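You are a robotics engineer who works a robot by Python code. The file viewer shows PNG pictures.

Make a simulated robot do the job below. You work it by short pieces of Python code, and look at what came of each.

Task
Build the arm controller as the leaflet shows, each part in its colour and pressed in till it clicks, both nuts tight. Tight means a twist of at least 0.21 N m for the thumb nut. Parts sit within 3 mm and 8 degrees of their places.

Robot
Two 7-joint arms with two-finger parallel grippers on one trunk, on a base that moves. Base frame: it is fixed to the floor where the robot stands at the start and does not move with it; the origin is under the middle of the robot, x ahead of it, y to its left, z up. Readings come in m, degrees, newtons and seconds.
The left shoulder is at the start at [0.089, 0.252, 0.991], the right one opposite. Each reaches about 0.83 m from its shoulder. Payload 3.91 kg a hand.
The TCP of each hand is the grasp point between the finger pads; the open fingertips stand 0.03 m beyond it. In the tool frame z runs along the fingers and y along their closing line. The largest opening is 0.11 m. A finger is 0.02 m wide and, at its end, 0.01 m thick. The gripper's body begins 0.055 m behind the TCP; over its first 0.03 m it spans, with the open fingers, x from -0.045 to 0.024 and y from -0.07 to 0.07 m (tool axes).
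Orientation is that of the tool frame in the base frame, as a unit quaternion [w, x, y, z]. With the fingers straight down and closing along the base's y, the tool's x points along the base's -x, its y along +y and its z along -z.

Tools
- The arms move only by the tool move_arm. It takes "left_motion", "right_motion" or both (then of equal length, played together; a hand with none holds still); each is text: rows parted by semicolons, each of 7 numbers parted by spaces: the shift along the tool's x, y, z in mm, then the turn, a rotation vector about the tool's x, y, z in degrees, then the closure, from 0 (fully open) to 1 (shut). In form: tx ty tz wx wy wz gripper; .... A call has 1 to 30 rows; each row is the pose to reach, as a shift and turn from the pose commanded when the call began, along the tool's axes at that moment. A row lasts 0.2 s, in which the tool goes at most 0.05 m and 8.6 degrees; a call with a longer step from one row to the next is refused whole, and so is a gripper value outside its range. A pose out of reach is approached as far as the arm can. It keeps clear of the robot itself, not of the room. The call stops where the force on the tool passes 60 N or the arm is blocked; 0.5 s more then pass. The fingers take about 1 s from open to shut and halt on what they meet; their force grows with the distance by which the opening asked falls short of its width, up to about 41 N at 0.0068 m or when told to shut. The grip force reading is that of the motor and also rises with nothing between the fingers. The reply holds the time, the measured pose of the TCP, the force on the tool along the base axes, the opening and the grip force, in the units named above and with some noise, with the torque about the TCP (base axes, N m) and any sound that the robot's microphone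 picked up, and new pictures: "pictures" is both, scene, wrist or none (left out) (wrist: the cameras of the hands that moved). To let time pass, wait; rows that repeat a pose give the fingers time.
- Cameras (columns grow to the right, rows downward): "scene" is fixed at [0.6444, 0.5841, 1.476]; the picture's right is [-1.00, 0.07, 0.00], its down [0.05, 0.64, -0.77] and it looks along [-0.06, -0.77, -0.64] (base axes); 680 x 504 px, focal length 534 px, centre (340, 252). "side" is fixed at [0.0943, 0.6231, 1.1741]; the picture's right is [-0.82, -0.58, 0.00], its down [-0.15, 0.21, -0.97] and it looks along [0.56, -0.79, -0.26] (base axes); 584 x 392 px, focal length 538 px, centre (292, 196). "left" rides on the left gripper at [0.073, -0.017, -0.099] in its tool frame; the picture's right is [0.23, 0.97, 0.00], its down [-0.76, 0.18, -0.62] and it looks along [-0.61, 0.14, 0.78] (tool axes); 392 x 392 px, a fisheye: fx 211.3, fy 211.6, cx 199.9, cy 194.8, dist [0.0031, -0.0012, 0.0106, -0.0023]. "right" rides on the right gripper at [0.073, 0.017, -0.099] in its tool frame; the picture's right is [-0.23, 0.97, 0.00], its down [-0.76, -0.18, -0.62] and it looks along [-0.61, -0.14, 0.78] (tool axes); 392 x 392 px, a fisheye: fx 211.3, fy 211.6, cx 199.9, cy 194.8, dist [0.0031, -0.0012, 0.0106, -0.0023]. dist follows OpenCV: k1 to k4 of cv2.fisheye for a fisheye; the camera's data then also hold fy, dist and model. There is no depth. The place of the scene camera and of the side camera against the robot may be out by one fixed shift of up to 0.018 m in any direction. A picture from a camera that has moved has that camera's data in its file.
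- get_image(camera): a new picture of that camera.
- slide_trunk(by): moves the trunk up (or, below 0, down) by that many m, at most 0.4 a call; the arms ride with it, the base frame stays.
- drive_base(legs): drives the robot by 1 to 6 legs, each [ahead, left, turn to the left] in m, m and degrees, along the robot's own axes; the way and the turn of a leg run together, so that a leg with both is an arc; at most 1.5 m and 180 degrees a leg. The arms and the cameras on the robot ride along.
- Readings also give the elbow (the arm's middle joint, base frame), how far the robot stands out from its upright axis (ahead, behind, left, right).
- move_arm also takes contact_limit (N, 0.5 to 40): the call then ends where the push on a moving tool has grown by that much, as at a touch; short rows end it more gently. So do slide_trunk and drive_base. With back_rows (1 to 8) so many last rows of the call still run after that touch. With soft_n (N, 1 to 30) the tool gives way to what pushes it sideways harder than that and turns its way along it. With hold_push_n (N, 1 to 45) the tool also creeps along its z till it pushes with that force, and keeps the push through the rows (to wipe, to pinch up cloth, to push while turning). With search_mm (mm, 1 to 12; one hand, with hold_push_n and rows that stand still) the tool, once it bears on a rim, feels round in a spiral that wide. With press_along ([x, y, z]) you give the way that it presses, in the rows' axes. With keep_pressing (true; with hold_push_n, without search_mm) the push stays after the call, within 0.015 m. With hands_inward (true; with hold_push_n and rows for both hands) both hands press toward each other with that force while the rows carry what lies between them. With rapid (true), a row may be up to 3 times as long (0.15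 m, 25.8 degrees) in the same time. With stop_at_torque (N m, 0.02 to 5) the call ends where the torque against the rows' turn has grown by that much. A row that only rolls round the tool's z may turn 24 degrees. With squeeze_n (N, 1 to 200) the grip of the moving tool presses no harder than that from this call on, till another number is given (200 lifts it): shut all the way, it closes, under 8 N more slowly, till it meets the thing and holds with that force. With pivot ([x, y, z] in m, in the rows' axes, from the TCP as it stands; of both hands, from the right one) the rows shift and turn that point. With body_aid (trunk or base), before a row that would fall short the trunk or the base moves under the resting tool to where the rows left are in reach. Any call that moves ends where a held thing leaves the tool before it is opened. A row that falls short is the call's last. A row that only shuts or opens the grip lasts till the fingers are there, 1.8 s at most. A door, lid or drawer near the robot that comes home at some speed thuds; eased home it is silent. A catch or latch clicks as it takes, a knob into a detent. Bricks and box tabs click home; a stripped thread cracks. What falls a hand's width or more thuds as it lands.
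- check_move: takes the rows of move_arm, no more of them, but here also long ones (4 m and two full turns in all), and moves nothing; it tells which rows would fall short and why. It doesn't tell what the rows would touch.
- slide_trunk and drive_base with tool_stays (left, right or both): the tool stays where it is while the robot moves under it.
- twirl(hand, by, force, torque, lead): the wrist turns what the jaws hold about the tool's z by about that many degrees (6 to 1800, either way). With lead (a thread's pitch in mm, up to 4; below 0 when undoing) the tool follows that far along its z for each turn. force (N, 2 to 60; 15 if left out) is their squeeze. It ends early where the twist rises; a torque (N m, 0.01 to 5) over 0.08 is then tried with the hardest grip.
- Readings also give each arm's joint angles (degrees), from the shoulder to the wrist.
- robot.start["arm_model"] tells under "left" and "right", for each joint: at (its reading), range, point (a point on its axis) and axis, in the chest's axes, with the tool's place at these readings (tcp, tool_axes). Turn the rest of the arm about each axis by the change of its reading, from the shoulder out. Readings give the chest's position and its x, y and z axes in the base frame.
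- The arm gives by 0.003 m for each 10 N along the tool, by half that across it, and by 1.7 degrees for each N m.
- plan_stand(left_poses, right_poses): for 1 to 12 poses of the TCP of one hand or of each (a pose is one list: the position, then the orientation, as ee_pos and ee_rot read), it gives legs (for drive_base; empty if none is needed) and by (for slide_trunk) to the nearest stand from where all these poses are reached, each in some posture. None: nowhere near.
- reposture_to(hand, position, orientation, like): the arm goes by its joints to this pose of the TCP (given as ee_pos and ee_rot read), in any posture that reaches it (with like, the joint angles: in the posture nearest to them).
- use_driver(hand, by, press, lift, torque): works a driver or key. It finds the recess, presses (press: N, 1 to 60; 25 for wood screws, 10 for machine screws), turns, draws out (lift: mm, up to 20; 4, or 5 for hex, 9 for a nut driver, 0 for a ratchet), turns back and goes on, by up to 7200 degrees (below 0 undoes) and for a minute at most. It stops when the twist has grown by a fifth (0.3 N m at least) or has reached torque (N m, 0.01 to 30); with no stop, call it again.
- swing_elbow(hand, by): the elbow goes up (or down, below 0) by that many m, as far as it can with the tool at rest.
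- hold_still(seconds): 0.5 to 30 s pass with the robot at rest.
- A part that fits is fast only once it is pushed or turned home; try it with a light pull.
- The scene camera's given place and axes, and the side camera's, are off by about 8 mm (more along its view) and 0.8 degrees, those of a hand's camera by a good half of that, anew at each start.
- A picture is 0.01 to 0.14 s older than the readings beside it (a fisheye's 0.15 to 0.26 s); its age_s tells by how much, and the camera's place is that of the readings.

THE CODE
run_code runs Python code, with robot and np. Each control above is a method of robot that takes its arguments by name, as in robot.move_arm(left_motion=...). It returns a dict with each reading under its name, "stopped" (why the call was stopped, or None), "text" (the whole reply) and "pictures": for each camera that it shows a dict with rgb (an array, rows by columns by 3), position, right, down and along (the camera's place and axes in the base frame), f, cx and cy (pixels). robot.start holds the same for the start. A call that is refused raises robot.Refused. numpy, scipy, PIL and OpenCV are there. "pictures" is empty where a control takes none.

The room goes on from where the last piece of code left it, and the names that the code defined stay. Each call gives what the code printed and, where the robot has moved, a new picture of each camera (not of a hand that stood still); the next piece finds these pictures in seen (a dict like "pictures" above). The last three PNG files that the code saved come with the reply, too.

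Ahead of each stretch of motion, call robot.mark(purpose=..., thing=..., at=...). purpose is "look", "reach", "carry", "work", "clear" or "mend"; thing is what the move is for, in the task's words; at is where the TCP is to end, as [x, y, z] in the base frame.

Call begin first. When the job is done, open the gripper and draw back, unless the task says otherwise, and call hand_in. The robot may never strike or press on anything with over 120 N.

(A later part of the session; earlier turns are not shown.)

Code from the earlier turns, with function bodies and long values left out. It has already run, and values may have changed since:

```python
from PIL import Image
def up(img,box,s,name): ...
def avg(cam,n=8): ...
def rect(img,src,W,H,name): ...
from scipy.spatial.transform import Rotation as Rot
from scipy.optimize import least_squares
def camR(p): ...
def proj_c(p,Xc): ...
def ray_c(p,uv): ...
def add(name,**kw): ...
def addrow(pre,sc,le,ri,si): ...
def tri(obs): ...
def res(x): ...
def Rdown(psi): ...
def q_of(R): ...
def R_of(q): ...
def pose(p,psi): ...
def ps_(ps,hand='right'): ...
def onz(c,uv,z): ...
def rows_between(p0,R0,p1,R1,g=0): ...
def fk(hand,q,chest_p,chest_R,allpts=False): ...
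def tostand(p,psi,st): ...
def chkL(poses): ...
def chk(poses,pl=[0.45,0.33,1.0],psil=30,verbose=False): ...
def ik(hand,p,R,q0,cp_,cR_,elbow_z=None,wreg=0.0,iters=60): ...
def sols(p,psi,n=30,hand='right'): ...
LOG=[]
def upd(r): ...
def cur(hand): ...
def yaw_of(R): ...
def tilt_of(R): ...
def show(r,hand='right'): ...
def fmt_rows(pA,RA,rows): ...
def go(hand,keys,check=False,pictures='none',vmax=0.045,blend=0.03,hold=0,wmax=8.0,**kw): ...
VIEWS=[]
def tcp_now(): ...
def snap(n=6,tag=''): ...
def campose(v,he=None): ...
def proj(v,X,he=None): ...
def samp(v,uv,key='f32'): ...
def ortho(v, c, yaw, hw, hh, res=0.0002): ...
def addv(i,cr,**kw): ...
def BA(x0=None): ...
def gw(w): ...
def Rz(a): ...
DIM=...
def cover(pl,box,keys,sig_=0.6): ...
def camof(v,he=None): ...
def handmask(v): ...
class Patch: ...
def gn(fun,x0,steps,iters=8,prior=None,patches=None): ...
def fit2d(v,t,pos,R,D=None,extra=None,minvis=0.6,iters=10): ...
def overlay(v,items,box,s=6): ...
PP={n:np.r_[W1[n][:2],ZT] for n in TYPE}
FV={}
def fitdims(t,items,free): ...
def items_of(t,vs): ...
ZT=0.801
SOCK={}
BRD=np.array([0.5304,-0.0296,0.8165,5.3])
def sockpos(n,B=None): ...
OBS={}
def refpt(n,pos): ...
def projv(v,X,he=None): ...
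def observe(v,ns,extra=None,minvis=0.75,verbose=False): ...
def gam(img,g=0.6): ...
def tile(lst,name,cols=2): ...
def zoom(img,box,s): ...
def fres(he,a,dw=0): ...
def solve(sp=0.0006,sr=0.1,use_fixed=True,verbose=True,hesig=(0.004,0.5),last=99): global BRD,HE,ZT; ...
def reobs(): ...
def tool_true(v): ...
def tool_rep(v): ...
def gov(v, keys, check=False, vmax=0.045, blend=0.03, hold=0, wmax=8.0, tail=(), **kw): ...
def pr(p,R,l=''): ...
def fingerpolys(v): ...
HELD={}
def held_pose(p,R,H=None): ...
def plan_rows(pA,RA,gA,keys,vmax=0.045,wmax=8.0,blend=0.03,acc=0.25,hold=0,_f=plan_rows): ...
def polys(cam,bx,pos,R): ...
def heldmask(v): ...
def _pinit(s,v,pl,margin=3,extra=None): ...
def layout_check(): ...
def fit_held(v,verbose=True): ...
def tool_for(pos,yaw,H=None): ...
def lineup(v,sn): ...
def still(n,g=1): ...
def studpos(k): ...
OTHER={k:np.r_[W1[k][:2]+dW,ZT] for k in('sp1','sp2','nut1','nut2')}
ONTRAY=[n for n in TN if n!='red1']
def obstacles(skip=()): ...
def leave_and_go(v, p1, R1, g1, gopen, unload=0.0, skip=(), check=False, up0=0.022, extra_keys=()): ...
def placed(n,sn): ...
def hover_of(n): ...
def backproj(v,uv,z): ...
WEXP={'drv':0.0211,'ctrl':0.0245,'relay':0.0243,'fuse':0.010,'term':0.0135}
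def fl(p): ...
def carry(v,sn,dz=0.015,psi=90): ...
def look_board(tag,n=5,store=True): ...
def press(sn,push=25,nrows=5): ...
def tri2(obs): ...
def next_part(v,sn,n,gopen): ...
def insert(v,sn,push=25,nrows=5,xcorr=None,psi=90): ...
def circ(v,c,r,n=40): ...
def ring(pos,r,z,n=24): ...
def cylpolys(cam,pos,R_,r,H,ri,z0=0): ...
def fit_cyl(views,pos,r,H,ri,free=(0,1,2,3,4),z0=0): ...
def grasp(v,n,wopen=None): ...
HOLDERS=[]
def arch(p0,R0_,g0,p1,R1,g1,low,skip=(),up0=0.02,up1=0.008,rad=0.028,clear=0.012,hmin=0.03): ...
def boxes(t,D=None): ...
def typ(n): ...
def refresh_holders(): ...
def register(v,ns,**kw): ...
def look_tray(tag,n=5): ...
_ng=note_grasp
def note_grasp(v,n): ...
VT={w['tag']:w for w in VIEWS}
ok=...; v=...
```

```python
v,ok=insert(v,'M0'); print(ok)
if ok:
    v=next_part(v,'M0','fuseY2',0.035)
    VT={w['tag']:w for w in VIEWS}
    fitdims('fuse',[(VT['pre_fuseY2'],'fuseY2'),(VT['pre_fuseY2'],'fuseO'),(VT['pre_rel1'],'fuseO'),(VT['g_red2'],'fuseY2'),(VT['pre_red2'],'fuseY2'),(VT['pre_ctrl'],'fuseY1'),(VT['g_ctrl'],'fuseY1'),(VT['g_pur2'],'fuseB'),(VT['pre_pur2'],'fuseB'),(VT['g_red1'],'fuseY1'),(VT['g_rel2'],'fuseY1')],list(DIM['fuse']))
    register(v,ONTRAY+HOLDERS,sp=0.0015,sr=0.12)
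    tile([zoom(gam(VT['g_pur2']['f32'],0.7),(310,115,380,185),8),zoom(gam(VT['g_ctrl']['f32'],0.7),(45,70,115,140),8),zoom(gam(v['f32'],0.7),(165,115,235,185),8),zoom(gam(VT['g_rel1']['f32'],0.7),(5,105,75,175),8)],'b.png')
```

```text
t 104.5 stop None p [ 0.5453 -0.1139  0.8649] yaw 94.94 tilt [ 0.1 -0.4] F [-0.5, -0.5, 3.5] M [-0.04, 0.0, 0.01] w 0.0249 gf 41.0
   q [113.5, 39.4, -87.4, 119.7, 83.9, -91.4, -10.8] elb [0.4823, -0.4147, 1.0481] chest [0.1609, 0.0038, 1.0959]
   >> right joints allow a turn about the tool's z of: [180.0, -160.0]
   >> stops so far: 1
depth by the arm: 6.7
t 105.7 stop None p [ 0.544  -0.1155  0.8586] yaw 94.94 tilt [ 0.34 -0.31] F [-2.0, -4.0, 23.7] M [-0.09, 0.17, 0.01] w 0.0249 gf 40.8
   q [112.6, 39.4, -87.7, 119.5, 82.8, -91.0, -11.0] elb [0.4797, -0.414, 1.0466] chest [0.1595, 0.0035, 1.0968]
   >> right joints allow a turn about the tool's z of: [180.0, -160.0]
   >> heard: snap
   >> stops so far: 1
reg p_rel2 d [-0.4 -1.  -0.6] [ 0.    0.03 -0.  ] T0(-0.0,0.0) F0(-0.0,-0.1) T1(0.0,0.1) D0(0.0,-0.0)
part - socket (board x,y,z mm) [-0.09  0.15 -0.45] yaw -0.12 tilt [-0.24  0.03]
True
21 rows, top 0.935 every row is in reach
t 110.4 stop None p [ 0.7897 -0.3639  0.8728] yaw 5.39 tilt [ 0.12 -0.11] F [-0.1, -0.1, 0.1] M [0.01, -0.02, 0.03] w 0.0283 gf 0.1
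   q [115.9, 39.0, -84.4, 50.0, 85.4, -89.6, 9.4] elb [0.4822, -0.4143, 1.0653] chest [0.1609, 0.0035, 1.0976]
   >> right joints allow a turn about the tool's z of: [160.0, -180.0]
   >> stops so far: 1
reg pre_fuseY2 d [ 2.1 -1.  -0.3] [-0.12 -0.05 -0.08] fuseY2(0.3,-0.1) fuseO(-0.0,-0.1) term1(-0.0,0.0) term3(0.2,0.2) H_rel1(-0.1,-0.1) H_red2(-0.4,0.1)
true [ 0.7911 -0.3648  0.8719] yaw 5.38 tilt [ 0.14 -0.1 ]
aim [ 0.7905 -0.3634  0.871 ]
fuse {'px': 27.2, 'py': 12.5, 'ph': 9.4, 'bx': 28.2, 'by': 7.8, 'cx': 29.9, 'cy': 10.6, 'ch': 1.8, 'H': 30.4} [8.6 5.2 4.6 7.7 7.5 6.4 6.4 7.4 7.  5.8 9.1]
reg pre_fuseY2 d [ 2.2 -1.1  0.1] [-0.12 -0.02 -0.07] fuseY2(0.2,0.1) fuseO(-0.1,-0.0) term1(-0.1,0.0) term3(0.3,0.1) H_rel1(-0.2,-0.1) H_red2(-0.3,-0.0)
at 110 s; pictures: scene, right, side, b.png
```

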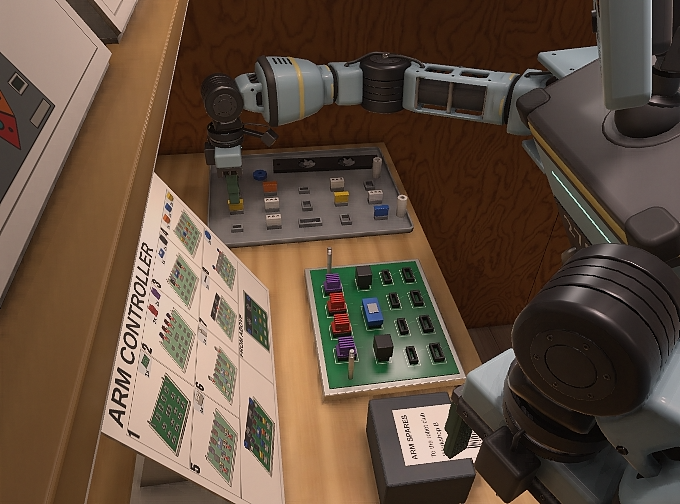

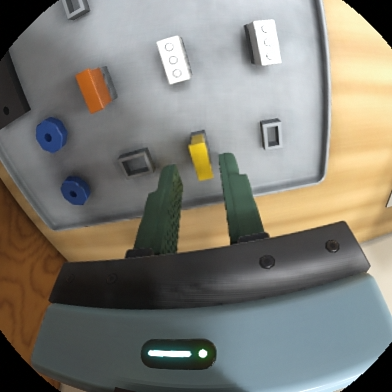

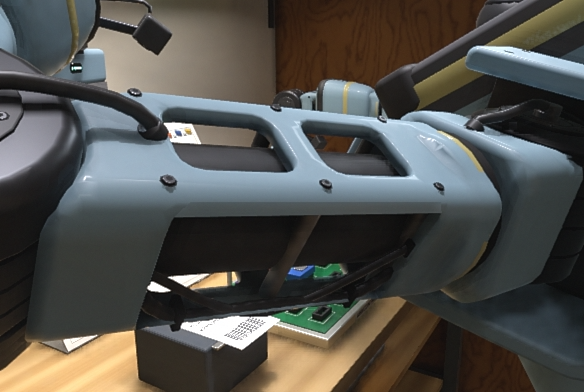

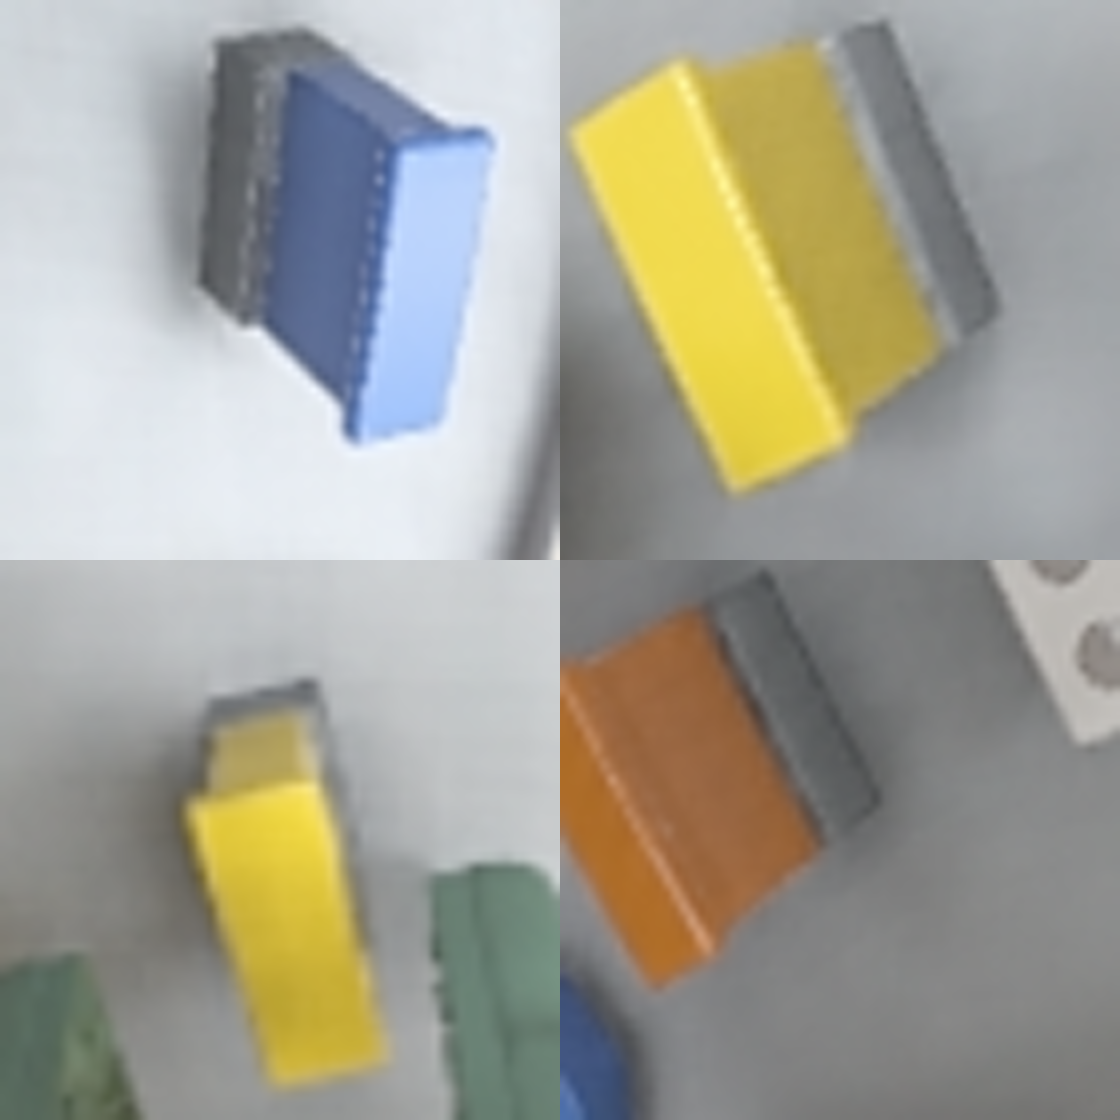

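```python
v,ok=grasp(v,'fuseY2',0.024); print(ok)
x,pl=fit_held(v); v2=dict(v); v2['rgb']=gam(v['f32'],0.6)
tile([zoom(v2['rgb'],(160,130,240,215),8),overlay(v2,[pl,fingerpolys(v)],(160,130,240,215),8)],'a.png')
```

```text
part shift [-0.13 -0.13]
t 112.0 stop None p [ 0.7882 -0.3613  0.8439] yaw 4.93 tilt [-0.33 -0.24] F [-0.2, 0.1, -0.4] M [0.0, -0.02, 0.03] w 0.0108 gf 41.4
   q [113.1, 38.1, -84.1, 48.6, 84.7, -87.3, 9.3] elb [0.4886, -0.4078, 1.0543] chest [0.1609, 0.0036, 1.0976]
   >> right joints allow a turn about the tool's z of: [160.0, -180.0]
   >> stops so far: 1
reg g_fuseY2 d [ 0.6 -0.6 -0.4] [-0.04  0.04 -0.19] fuseO(-0.3,-0.0) term1(-0.0,-0.0) term3(0.4,0.2) H_rel1(-0.1,0.0) H_red2(-0.1,-0.2)
in hand [ 0.07 -0.16 42.29] pitch 0.33
held offset (tool x,y mm) [-0.64 -0.42] rms 8.8
True
held offset (tool x,y mm) [-0.64 -0.42] rms 8.8
at 112 s; pictures: scene, right, side, a.png
```

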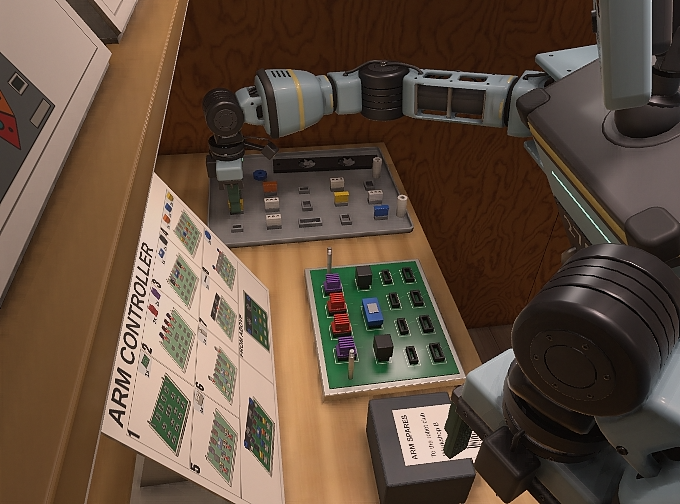

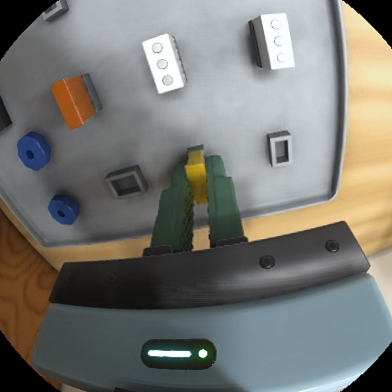

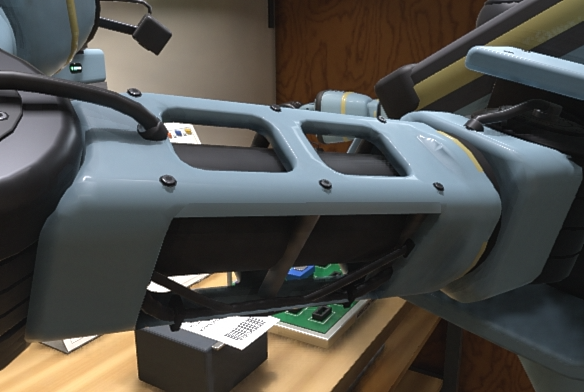

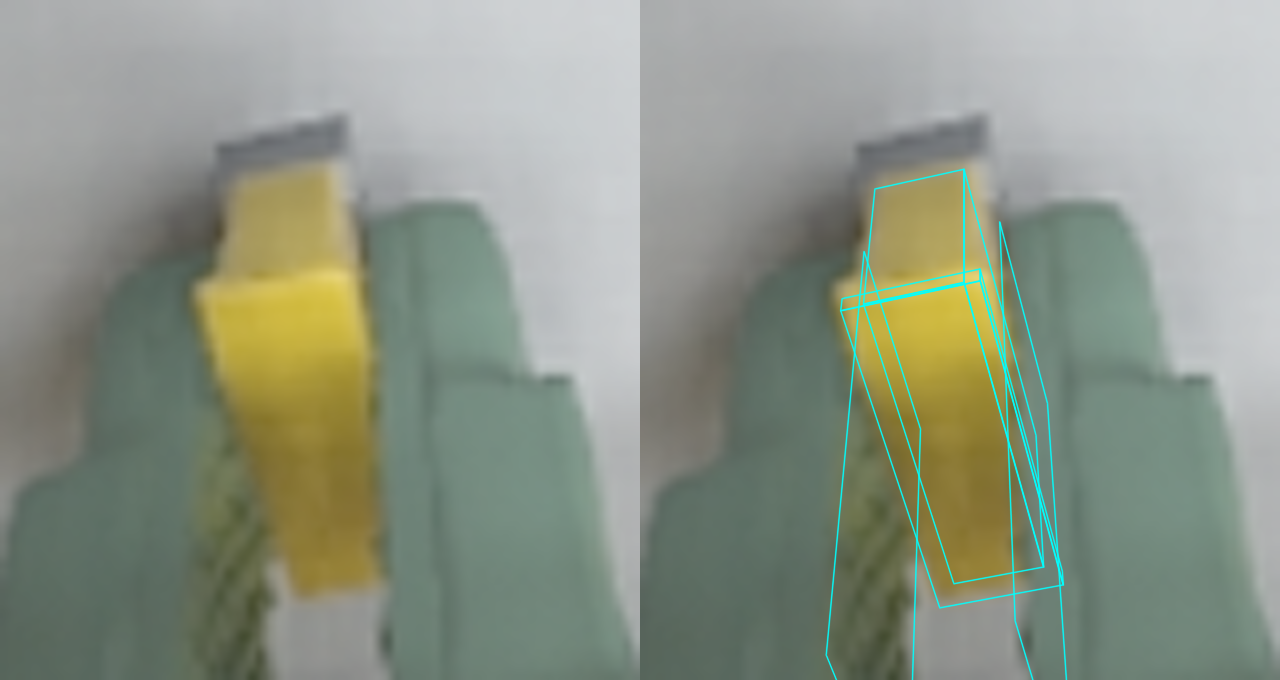

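```python
def _pres(s,pl,reweight=False,img=False):
    A=cover(pl,s.box,s.keys)[s.m]; b=A[:,:1]
    M=np.hstack([A,b*np.c_[s.u,s.w,s.u*s.w,s.u**2,s.w**2]])
    if getattr(s,'grad',False):
        big=A[:,1:][:,[i for i in range(A.shape[1]-1) if s.keys[i][1]=='+z']]; M=np.hstack([M,big*s.u[:,None],big*s.w[:,None],big*(s.w**2)[:,None]])
    Mw=M*s.W[:,None]
    c=np.linalg.solve(Mw.T@Mw+1e-3*np.eye(M.shape[1]),Mw.T@(s.I*s.W[:,None])); r=s.I-M@c
    if reweight: e=np.linalg.norm(r,axis=1); s.W=1/np.sqrt(1+(e/25)**2)
    return (r*s.W[:,None]).ravel()
Patch.res=_pres
_fh=fit_held
def fit_held(v,verbose=True):
    Patch.grad=True
    try: return _fh(v,verbose)
    finally: Patch.grad=False
x,pl=fit_held(v); HELD['x_g']=x
v=carry(v,'F3')
```

```text
held offset (tool x,y mm) [ 0.01 -0.21] rms 5.7
(19, 'every row is in reach') top 0.937
t 115.9 stop None p [0.481  0.0536 0.8767] yaw 95.43 tilt [ 0.41 -0.06] F [-0.7, 0.4, 0.0] M [-0.02, 0.01, 0.01] w 0.0104 gf 40.7
   q [115.9, 10.0, -88.5, 110.8, 85.4, -92.4, 9.3] elb [0.5283, -0.2493, 1.0567] chest [0.1608, 0.0036, 1.0948]
   >> right joints allow a turn about the tool's z of: [160.0, -180.0]
   >> stops so far: 1
reg h_fuseY2 d [ 0.4 -1.2  1.7] [-0.04  0.03 -0.04] T2(-0.1,0.1) F2(0.0,0.2) T3(0.1,0.1) D2(0.1,0.0) D3(0.1,-0.0) D1(-0.0,-0.0) M1(-0.3,-0.7) M2(0.1,-0.0)
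held offset (tool x,y mm) [ 0.1  -0.36] rms 6.9
part - socket (board x,y,z mm) [-2.6   0.73 15.55] yaw 0.25 tilt [-0.19 -0.36]
at 116 s; pictures: scene, right, side, a.png
```

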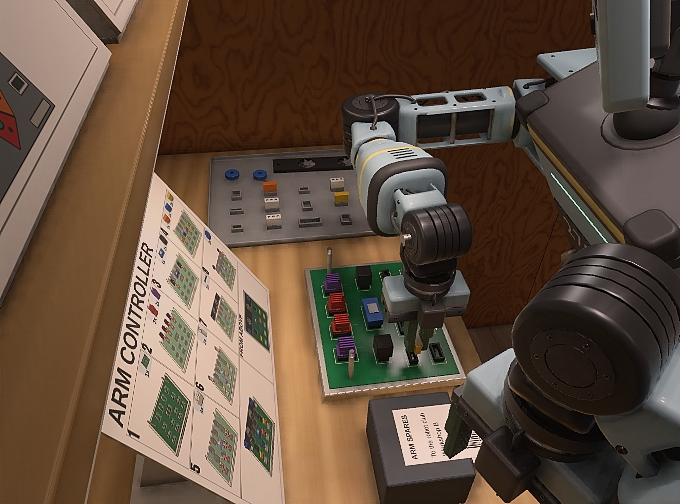

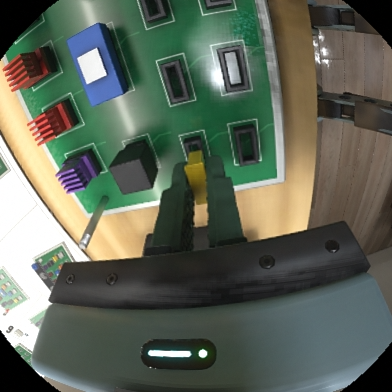

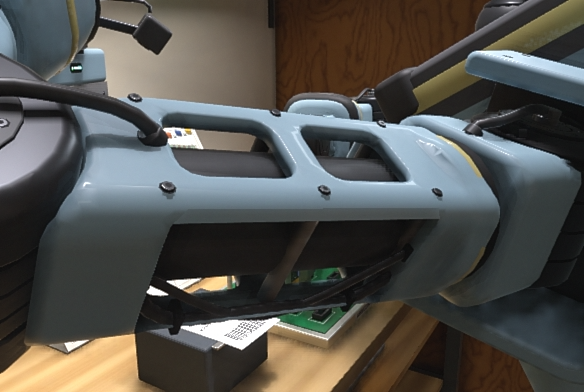

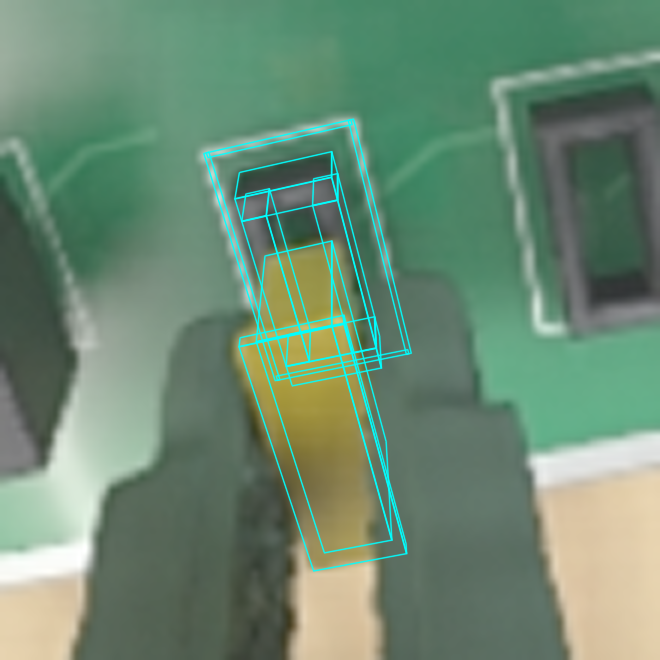

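```python
HELD['o'][1]=0.0002; WEXP['fuse']=0.0106
v,ok=insert(v,'F3'); print(ok)
if ok:
    v=next_part(v,'F3','fuseB',0.022)
```

```text
t 117.3 stop None p [0.4847 0.053  0.8645] yaw 95.27 tilt [-0.14 -0.49] F [-0.1, -0.7, 7.0] M [-0.02, 0.01, 0.0] w 0.0104 gf 41.4
   q [114.8, 10.0, -89.4, 109.6, 84.6, -92.0, 8.2] elb [0.5277, -0.2544, 1.0483] chest [0.1604, 0.0034, 1.0949]
   >> right joints allow a turn about the tool's z of: [170.0, -180.0]
   >> stops so far: 1
depth by the arm: 3.4
t 118.4 stop None p [0.4848 0.0521 0.8599] yaw 95.27 tilt [-0.06 -0.41] F [-2.6, -4.0, 24.9] M [-0.09, 0.03, 0.0] w 0.0104 gf 40.7
   q [114.2, 10.0, -89.8, 109.4, 83.9, -91.6, 7.9] elb [0.5294, -0.2535, 1.0475] chest [0.1597, 0.0028, 1.0944]
   >> right joints allow a turn about the tool's z of: [170.0, -180.0]
   >> heard: snap
   >> stops so far: 1
reg p_fuseY2 d [ 0.  -1.   0.2] [-0.07  0.02  0.07] T2(-0.1,0.1) F2(-0.0,0.2) T3(0.1,-0.0) D2(0.1,0.0) D3(0.2,-0.1) D1(-0.1,0.1) M1(-0.3,-0.7) M2(0.1,0.1)
part - socket (board x,y,z mm) [ 0.3   0.17 -0.6 ] yaw 0.27 tilt [ 0.26 -0.03]
True
21 rows, top 0.911 every row is in reach
t 122.9 stop None p [ 0.4826 -0.3322  0.8754] yaw 4.70 tilt [-0.11 -0.23] F [-0.5, -0.1, 0.6] M [0.0, 0.01, -0.01] w 0.0266 gf 0.1
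   q [106.8, 83.3, -80.8, 134.9, 85.7, -88.2, 50.9] elb [0.2865, -0.5695, 1.0754] chest [0.1608, 0.0025, 1.0987]
   >> right joints allow a turn about the tool's z of: [120.0, -220.0]
   >> stops so far: 1
reg pre_fuseB d [ 1.2 -0.6 -1.2] [ 0.06 -0.   -0.12] fuseB(-0.1,0.1) term2(0.2,0.1) term4(-0.1,0.1) H_pur2(-0.0,-0.4)
true [ 0.4855 -0.3334  0.8728] yaw 4.59 tilt [ 0.   -0.08]
aim [ 0.4858 -0.3306  0.8718]
at 123 s; pictures: scene, right, side
```

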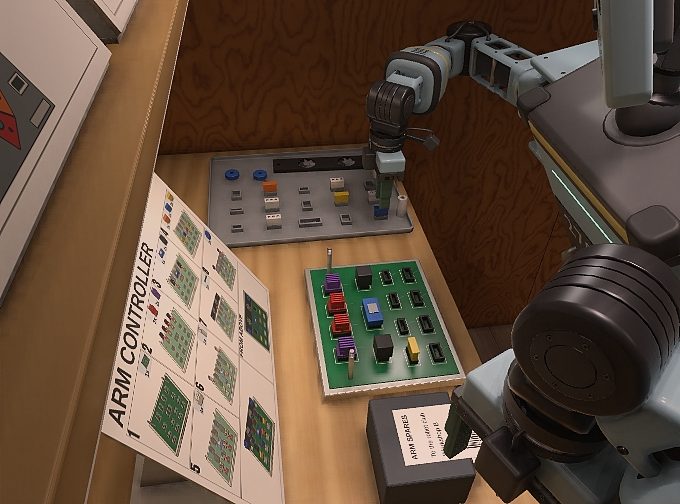

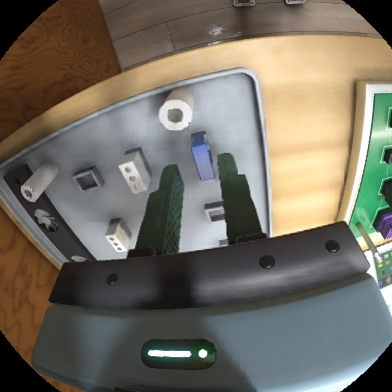

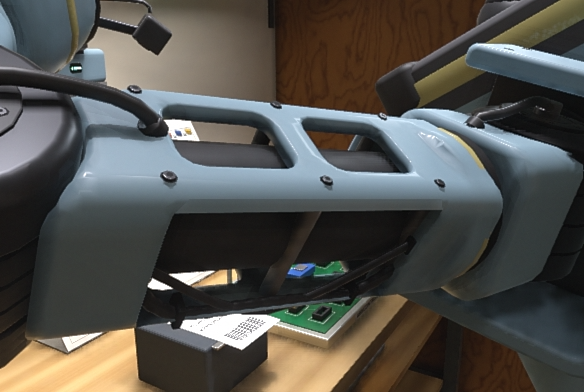

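```python
def note_grasp(v,n):
    _ng(v,n); HELD['o'][1]=0.00025
v,ok=grasp(v,'fuseB',0.024); print(ok)
if ok: v=carry(v,'F2')
```

```text
part shift [-0.11  0.11]
t 124.5 stop None p [ 0.4843 -0.3285  0.8479] yaw 5.27 tilt [-0.1  -0.23] F [0.5, 0.0, -0.5] M [-0.02, -0.02, 0.02] w 0.0107 gf 40.8
   q [103.4, 82.1, -82.8, 134.2, 81.5, -84.9, 51.1] elb [0.2905, -0.5653, 1.0683] chest [0.1609, 0.0024, 1.0987]
   >> right joints allow a turn about the tool's z of: [120.0, -220.0]
   >> stops so far: 1
reg g_fuseB d [1.6 0.4 0.1] [ 0.07  0.   -0.05] term2(-0.0,0.4) H_pur2(0.0,-0.4)
in hand [-0.47 -1.06 44.67] pitch 0.04
held offset (tool x,y mm) [0.06 0.04] rms 8.0
True
(18, 'every row is in reach') top 0.900
t 128.4 stop None p [ 0.4875 -0.0069  0.8773] yaw 95.51 tilt [-0.01  0.16] F [-0.1, 0.3, 0.2] M [-0.02, 0.01, 0.0] w 0.0108 gf 40.6
   q [114.7, 20.7, -87.6, 118.7, 85.3, -92.8, 6.4] elb [0.5207, -0.3144, 1.0542] chest [0.1607, 0.0028, 1.0969]
   >> right joints allow a turn about the tool's z of: [170.0, -170.0]
   >> stops so far: 1
reg h_fuseB d [-0.8 -1.4  0.3] [-0.08  0.1  -0.48] T1(-0.1,0.2) F1(0.0,0.1) T2(0.1,0.3) T3(-0.1,0.0) D2(0.1,-0.0) D3(0.1,-0.0) D1(0.1,0.0) D0(-0.0,-0.1) M1(0.1,-0.2) M0(-0.3,-0.6)
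held offset (tool x,y mm) [ 0.28 -0.01] rms 5.0
part - socket (board x,y,z mm) [-1.85  1.88 13.92] yaw -0.04 tilt [ 0.2 -0.1]
at 128 s; pictures: scene, right, side, a.png
```

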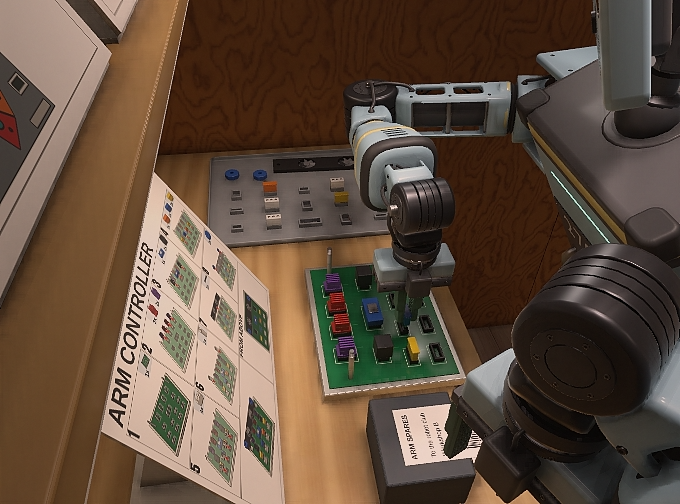

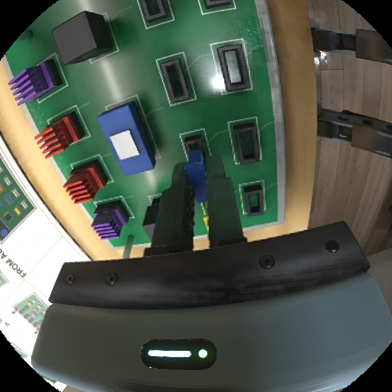

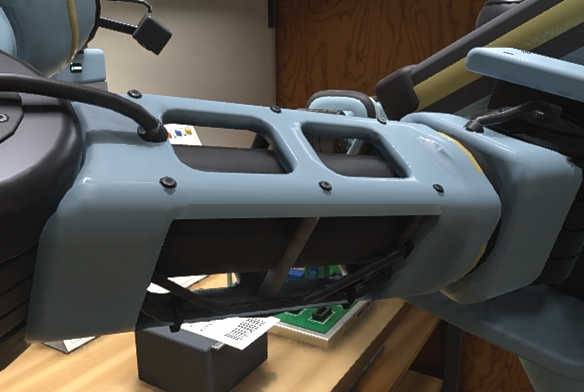

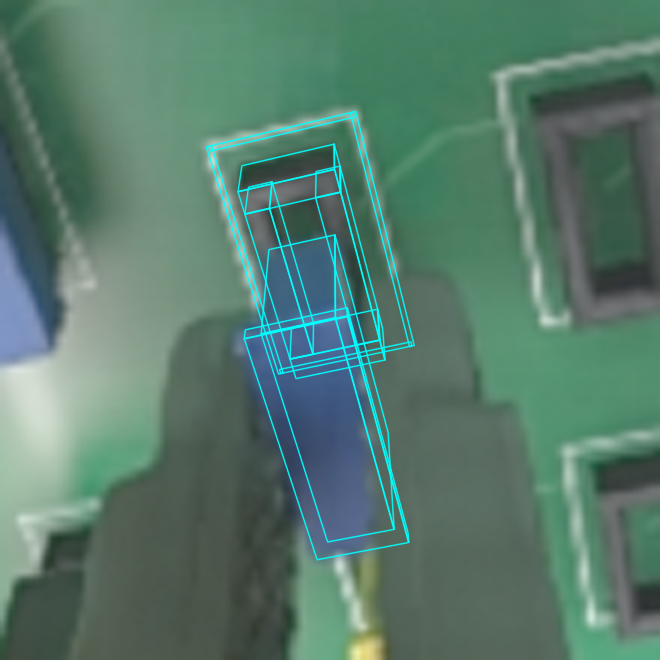

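```python
v,ok=insert(v,'F2'); print(ok)
if ok:
    v=next_part(v,'F2','fuseO',0.022)
    v,ok=grasp(v,'fuseO',0.024); print(ok)
    if ok: v=carry(v,'F1')
```

```text
t 129.6 stop None p [ 0.4899 -0.0077  0.8677] yaw 95.51 tilt [ 0.41 -0.06] F [-1.5, -0.6, 6.3] M [0.01, 0.01, 0.03] w 0.0108 gf 41.3
   q [113.9, 20.9, -88.4, 118.8, 83.6, -92.3, 6.1] elb [0.5214, -0.3153, 1.0484] chest [0.1604, 0.0027, 1.097]
   >> right joints allow a turn about the tool's z of: [170.0, -170.0]
   >> stops so far: 1
depth by the arm: 4.3
t 130.8 stop None p [ 0.4892 -0.0085  0.8634] yaw 95.59 tilt [0.65 0.03] F [-2.3, -2.6, 23.4] M [-0.16, 0.01, 0.02] w 0.0108 gf 41.4
   q [113.3, 20.9, -88.9, 118.6, 82.5, -92.1, 6.0] elb [0.5203, -0.3145, 1.0462] chest [0.1603, 0.0039, 1.096]
   >> right joints allow a turn about the tool's z of: [170.0, -170.0]
   >> heard: snap
   >> stops so far: 1
reg p_fuseB d [-1.4 -1.3  0.2] [-0.09  0.13  0.02] T1(-0.2,0.2) F1(-0.1,0.1) T2(0.0,0.2) T3(0.1,-0.0) D2(0.2,-0.0) D3(0.2,-0.0) D1(0.1,-0.0) D0(0.0,-0.1) M1(0.1,-0.2) M0(-0.4,-0.4)
part - socket (board x,y,z mm) [ 0.05  0.35 -0.78] yaw 0.47 tilt [-0.6  -0.02]
True
21 rows, top 0.903 every row is in reach
t 135.3 stop None p [ 0.7197 -0.4316  0.8734] yaw 4.93 tilt [-0.45 -0.25] F [0.5, -0.5, -1.1] M [-0.01, 0.02, -0.01] w 0.0278 gf 0.0
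   q [113.6, 57.0, -82.9, 70.5, 86.0, -90.2, 12.3] elb [0.4163, -0.4954, 1.0661] chest [0.16, 0.0036, 1.098]
   >> right joints allow a turn about the tool's z of: [160.0, -180.0]
   >> stops so far: 1
reg pre_fuseO d [ 0.7 -2.1  2. ] [-0.11  0.19 -0.15] fuseO(0.2,0.1) term1(-0.1,0.2) term3(-0.0,0.1) H_fuseY2(-0.0,-0.3) H_rel1(-0.2,-0.1) H_rel2(-0.6,-0.1) H_ctrl(0.0,-0.0) H_pur1(0.7,-0.1)
true [ 0.7204 -0.4343  0.8738] yaw 4.96 tilt [-0.49 -0.27]
aim [ 0.7213 -0.4303  0.8718]
part shift [-0.15 -0.14]
t 137.2 stop None p [ 0.7196 -0.4278  0.8421] yaw 5.16 tilt [0.1  0.35] F [-0.5, -0.4, 0.0] M [-0.01, -0.01, 0.07] w 0.0114 gf 41.2
   q [110.1, 56.8, -82.8, 70.7, 85.4, -86.4, 12.5] elb [0.4174, -0.4931, 1.0514] chest [0.16, 0.0035, 1.098]
   >> right joints allow a turn about the tool's z of: [160.0, -180.0]
   >> stops so far: 1
reg g_fuseO d [ 1.5 -1.5  0.3] [-0.1   0.16 -0.14] term1(-0.0,0.1) term3(-0.1,0.1) H_fuseY2(0.0,-0.1) H_rel1(-0.1,-0.2) H_rel2(-0.5,-0.1) H_ctrl(-0.1,0.0) H_pur1(1.0,0.2)
in hand [-0.87 -0.01 40.68] pitch -0.07
held offset (tool x,y mm) [ 0.2 -0.3] rms 6.1
True
(18, 'every row is in reach') top 0.917
t 140.9 stop None p [ 0.4969 -0.0604  0.8895] yaw 95.27 tilt [ 0.98 -0.12] F [-1.2, 1.9, 37.5] M [-0.4, -0.08, 0.0] w 0.0109 gf 40.7
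   q [115.3, 30.6, -85.8, 124.5, 86.0, -94.1, 2.3] elb [0.5032, -0.3688, 1.0609] chest [0.1597, 0.0035, 1.0961]
   >> right joints allow a turn about the tool's z of: [170.0, -170.0]
   >> stops so far: 1
reg h_fuseO d [3.1 0.1 0.6] [0.14 0.   0.09] T0(-2.0,-2.0) F0(0.0,1.6) T2(2.5,0.1) D2(-0.2,0.1) D1(-0.0,-0.2) D0(-0.3,-1.5) M0(3.6,1.5)
held offset (tool x,y mm) [ 0.02 -0.75] rms 5.2
part - socket (board x,y,z mm) [ 6.8   7.97 31.81] yaw 0.34 tilt [-1.05  0.13]
at 141 s; pictures: scene, right, side, a.png
```

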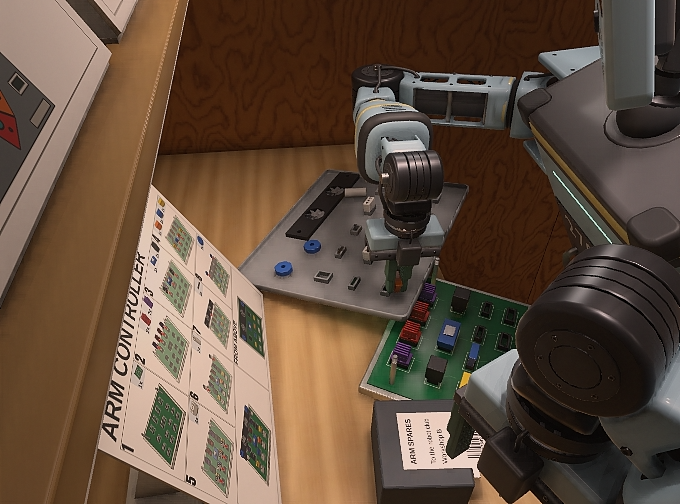

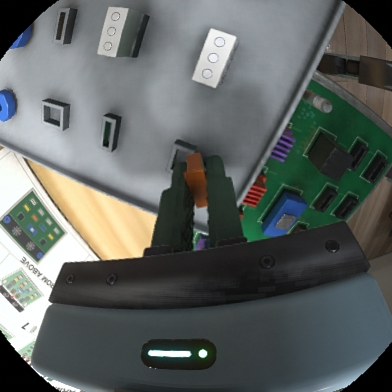

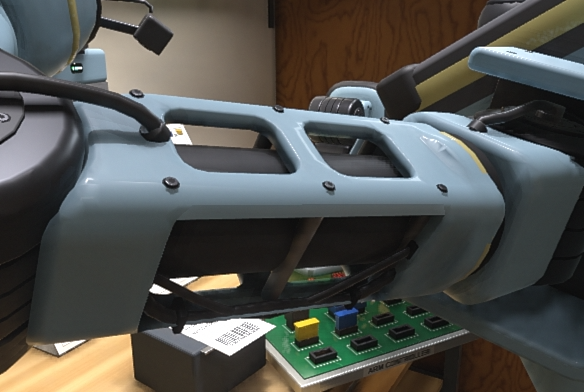

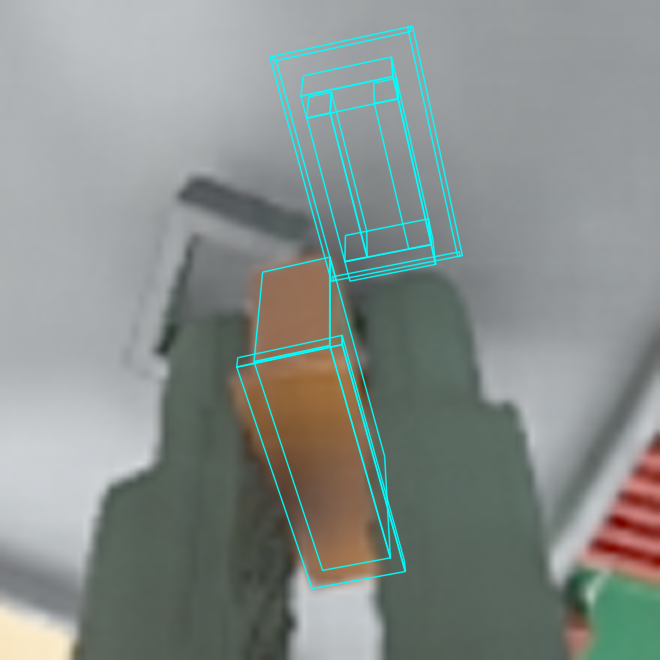

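```python
for k in [k for k in OBS if k[0]=='h_fuseO']: del OBS[k]
print(LOG[-1]['text'])
S1={c:avg(c,6) for c in ['scene','side','left']}
up(S1['scene']['rgb'],(220,150,560,440),4,'a.png')
up(S1['side']['rgb'],(120,250,500,392),4,'b.png')
up(gam(v['f32'],0.7),(0,0,392,270),3.6,'c.png')
```

```text
clock: 140.9
left_ee_pos: [0.4885, 0.3884, 1.0797]
left_ee_rot: [0.002, -0.251, 0.968, -0.002]
left_wrist_force: [0.5, 0.7, 0.1]
left_mean force: [-0.43, 0.47, -0.22]
left_moment: [0.0, -0.01, 0.0]
left_width: 0.1103
left_gripper_force: 0.0
left_joint angles: [134.7, 69.1, -72.7, 114.2, -71.6, 114.8, -104.9]
left_elbow: [0.2783, 0.5653, 1.1286]
right_ee_pos: [0.4969, -0.0604, 0.8895]
right_ee_rot: [-0.005, 0.739, -0.674, 0.007]
right_wrist_force: [-1.2, 1.9, 37.5]
right_mean force: [-1.01, 0.91, 37.31]
right_moment: [-0.4, -0.08, 0.0]
right_width: 0.0109
right_gripper_force: 40.7
right_joint angles: [115.3, 30.6, -85.8, 124.5, 86.0, -94.1, 2.3]
right_elbow: [0.5032, -0.3688, 1.0609]
right joints allow a turn about the tool's z of: [170.0, -170.0]
trunk travel left (down, up): [-0.35, 0.164]
robot x, y, heading: [0.1045, 0.0023, 4.0]
stands out: [0.46, 0.307, 0.625, 0.457]
chest position: [0.1597, 0.0035, 1.0961]
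chest axes: [[0.8588, 0.0597, -0.5089], [-0.0697, 0.9976, -0.0004], [0.5076, 0.0358, 0.8609]]
stops so far: 1
at 141 s; pictures: a.png, b.png, c.png
```

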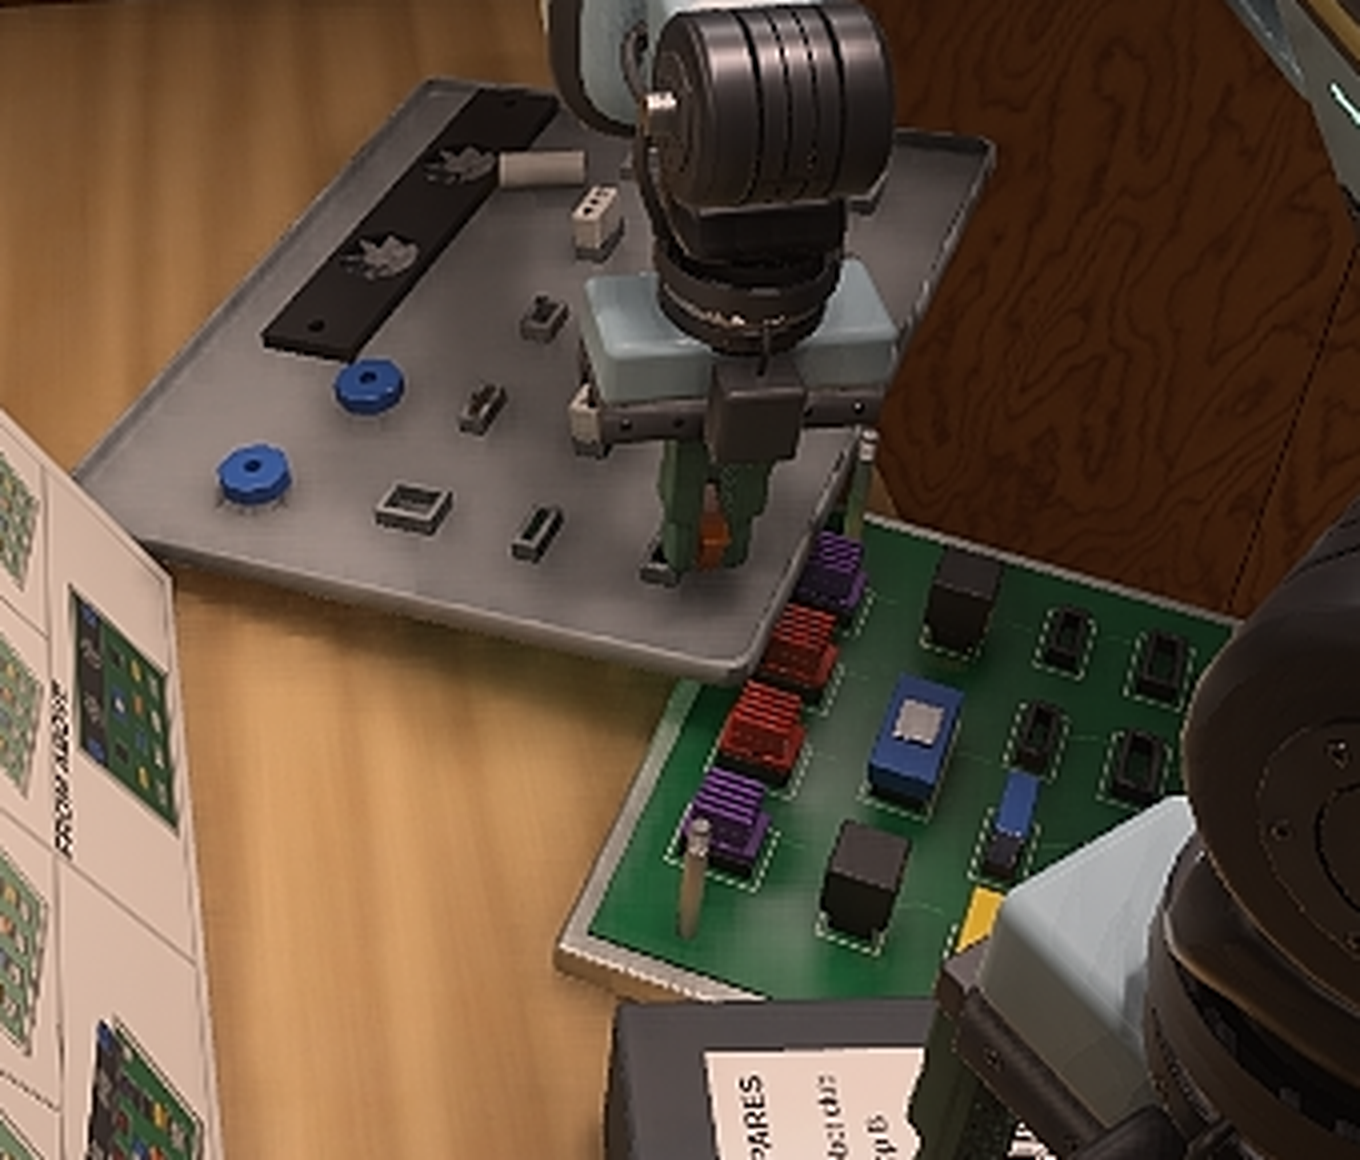

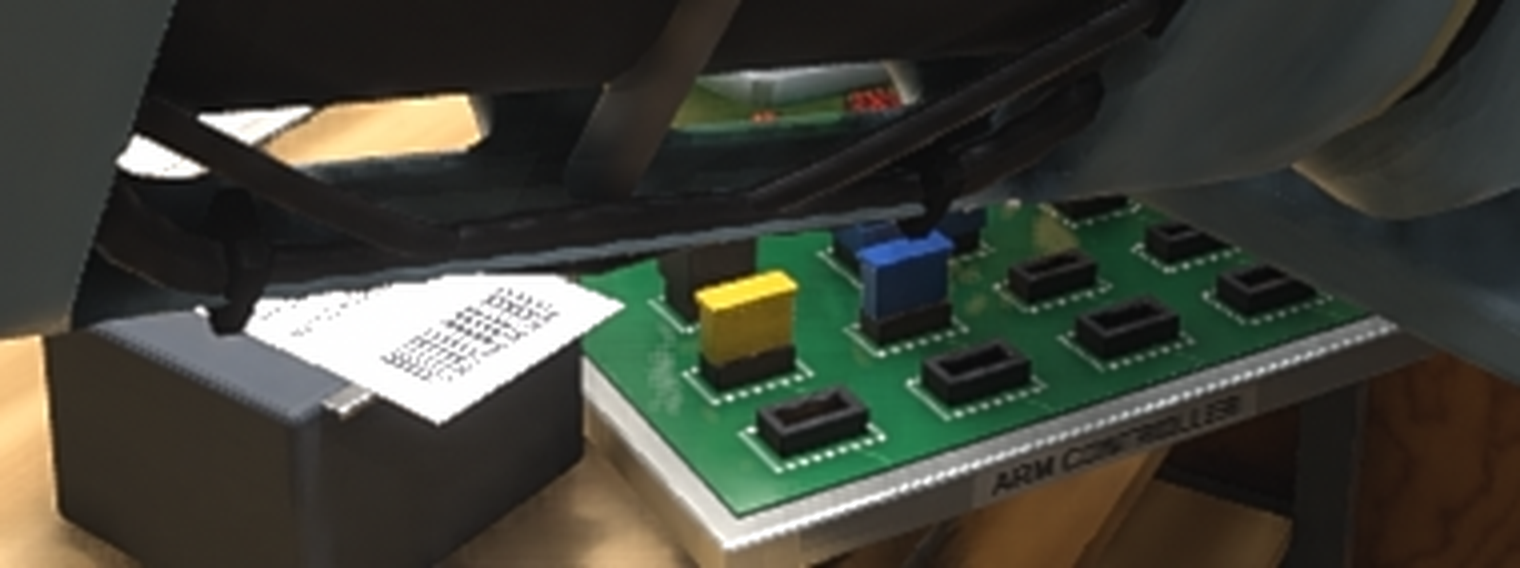

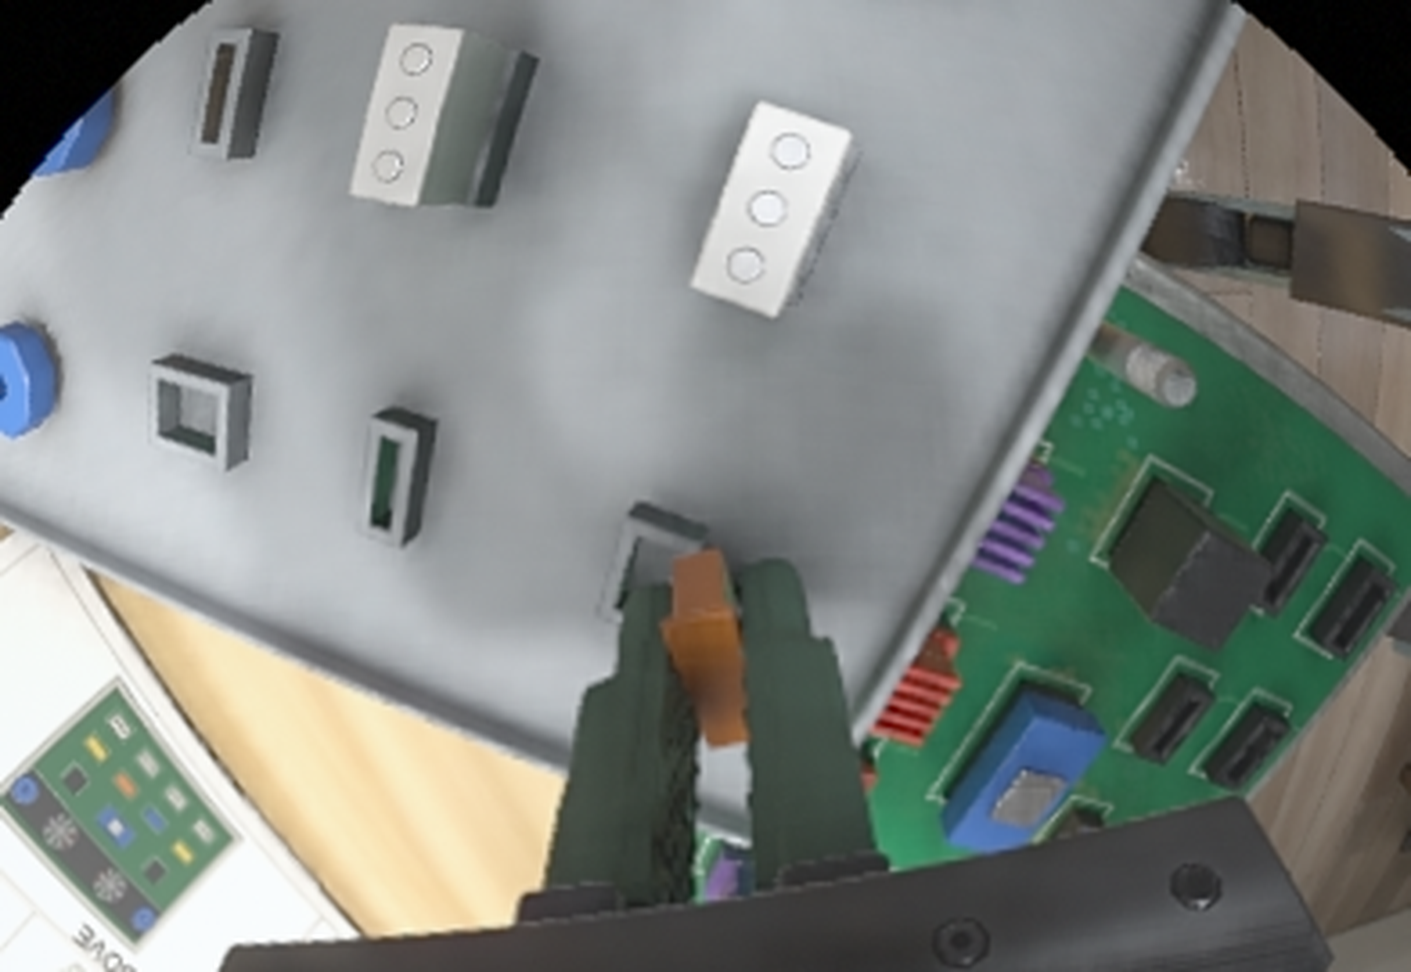

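```python
BRD0=BRD.copy(); PP0={k:np.array(a) for k,a in PP.items()}; OTHER0={k:a.copy() for k,a in OTHER.items()}; ZT0=ZT
def fixedview(c,img):
    w=dict(img); w['fixedcam']=FV[c]['fixedcam']; w['tag']=c+'_now'; w.pop('hm',None); return w
sc=fixedview('scene',S1['scene']); sd=fixedview('side',S1['side']); v['dpose']=np.array([-0.0005,-0.001,0,0,0,0])
def cr(o,s): return lambda X,Y:(o[0]+X/s,o[1]+Y/s)
a=cr((220,150),4); b=cr((120,250),4); c=cr((0,0),3.6)
def sk(n,z=8.5): return (SOCK[n][0],SOCK[n][1],z)
obsB=[(sc,a(588,933),(100,130,0)),(sc,a(689,935),(66,115,0)),(sc,a(700,825),(66,115,60)),(sc,a(869,437),(66,-115,60)),(sc,a(1068,630),sk('F0')),(sc,a(1163,658),sk('T0')),(sc,a(1040,725),sk('F1')),(sc,a(1142,755),sk('T1')),(sc,a(918,720),(10,0,23.5)),
(sd,b(738,517),(-100,130,0)),(sd,b(813,411),sk('T3')),(sd,b(975,360),sk('T2')),(sd,b(1127,315),sk('T1')),(sd,b(1052,270),sk('F1')),(sd,b(1268,280),sk('T0')),(v,c(1178,387),(66,-115,60)),(v,c(1028,796),(10,0,23.5))]
def fit6(obs,x0):
    f=lambda x:np.concatenate([projv(w,Rot.from_euler('ZYX',x[3:],degrees=True).apply(np.array(P)/1000)+x[:3])[0]-uv for w,uv,P in obs])
    s=least_squares(f,x0,x_scale=[.001]*3+[1]*3,loss='soft_l1'); print('pose',s.x.round(4),'res',s.fun.round(1)); return s.x
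xb=fit6(obsB,[0.43,0,0.818,-20,0,0]); print('was',BRD0)
# table edge from the first pictures
E=[backproj(FV['scene'],uv,0.80) for uv in [(385,143),(440,262),(540,495)]]+[backproj(VIEWS[2],(90+X/4.5,50+Y/4.5),0.80) for X,Y in [(200,410),(640,228),(1000,150),(1340,118)]]
E=np.array(E); print(E); ce=np.polyfit(E[:,1],E[:,0],1); print('edge x=',ce)
print('board centre inside edge by',(xb[0]-np.polyval(ce,xb[1]))*np.cos(np.arctan(ce[0])))
for P in [(105,135),(105,-135),(-105,-135),(-105,135)]:
    q=Rz(xb[3])@np.r_[P,0]/1000+xb[:3]; print(P,q.round(3),round(q[0]-np.polyval(ce,q[1]),3))
# tray frame: origin at the blue fuse's holder, axes as the tray first lay
TO=PP0['fuseB'].copy(); TO[2]=ZT0
def tl(p): return Rz(5.15).T@(np.array(p)-TO)*1000
VT={w['tag']:w for w in VIEWS}
Image.fromarray(np.vstack([np.hstack([ortho(VT['pre_pur2'],[0.50,-0.44,ZT0+0.008],5.15,0.19,0.10,0.0005)]),ortho(VT['pre_red2'],[0.78,-0.42,ZT0+0.008],5.15,0.19,0.10,0.0005)][::-1])).save('a.png')
print(tl([0.50,-0.44,ZT0]),tl([0.78,-0.42,ZT0]))
```

```text
pose [  0.4134   0.0258   0.8184 -26.5959  -0.3935  -0.1083] res [-0.5 -0.4 -0.8 -0.9  0.2  1.1  0.2  0.1  0.2 -0.1  0.4  0.   0.   0.9 -0.5  1.2  0.2  0.2  0.  -0.   0.1  0.2  0.5  0.6  0.2  0.4  0.2 -1.4 -0.1 -1.4 -0.4
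 -0.4  0.6  1.3]
was [ 0.5284 -0.0339  0.8186  5.0808]
[[ 0.4337 -0.6576  0.8   ]
 [ 0.3878 -0.1879  0.8   ]
 [ 0.3531  0.2678  0.8   ]
 [ 0.4222 -0.4963  0.8   ]
 [ 0.3981 -0.3393  0.8   ]
 [ 0.3883 -0.2154  0.8   ]
 [ 0.3789 -0.0571  0.8   ]]
edge x= [-0.0885  0.3733]
board centre inside edge by 0.04226589215519963
(105, 135) [0.568 0.1   0.818] 0.203
(105, -135) [ 0.447 -0.142  0.818] 0.061
(-105, -135) [ 0.259 -0.048  0.818] -0.118
(-105, 135) [0.38  0.194 0.818] 0.024
[   4.4757 -110.3208    0.    ] [ 285.1407 -115.5353    0.    ]
at 141 s; pictures: a.png
```

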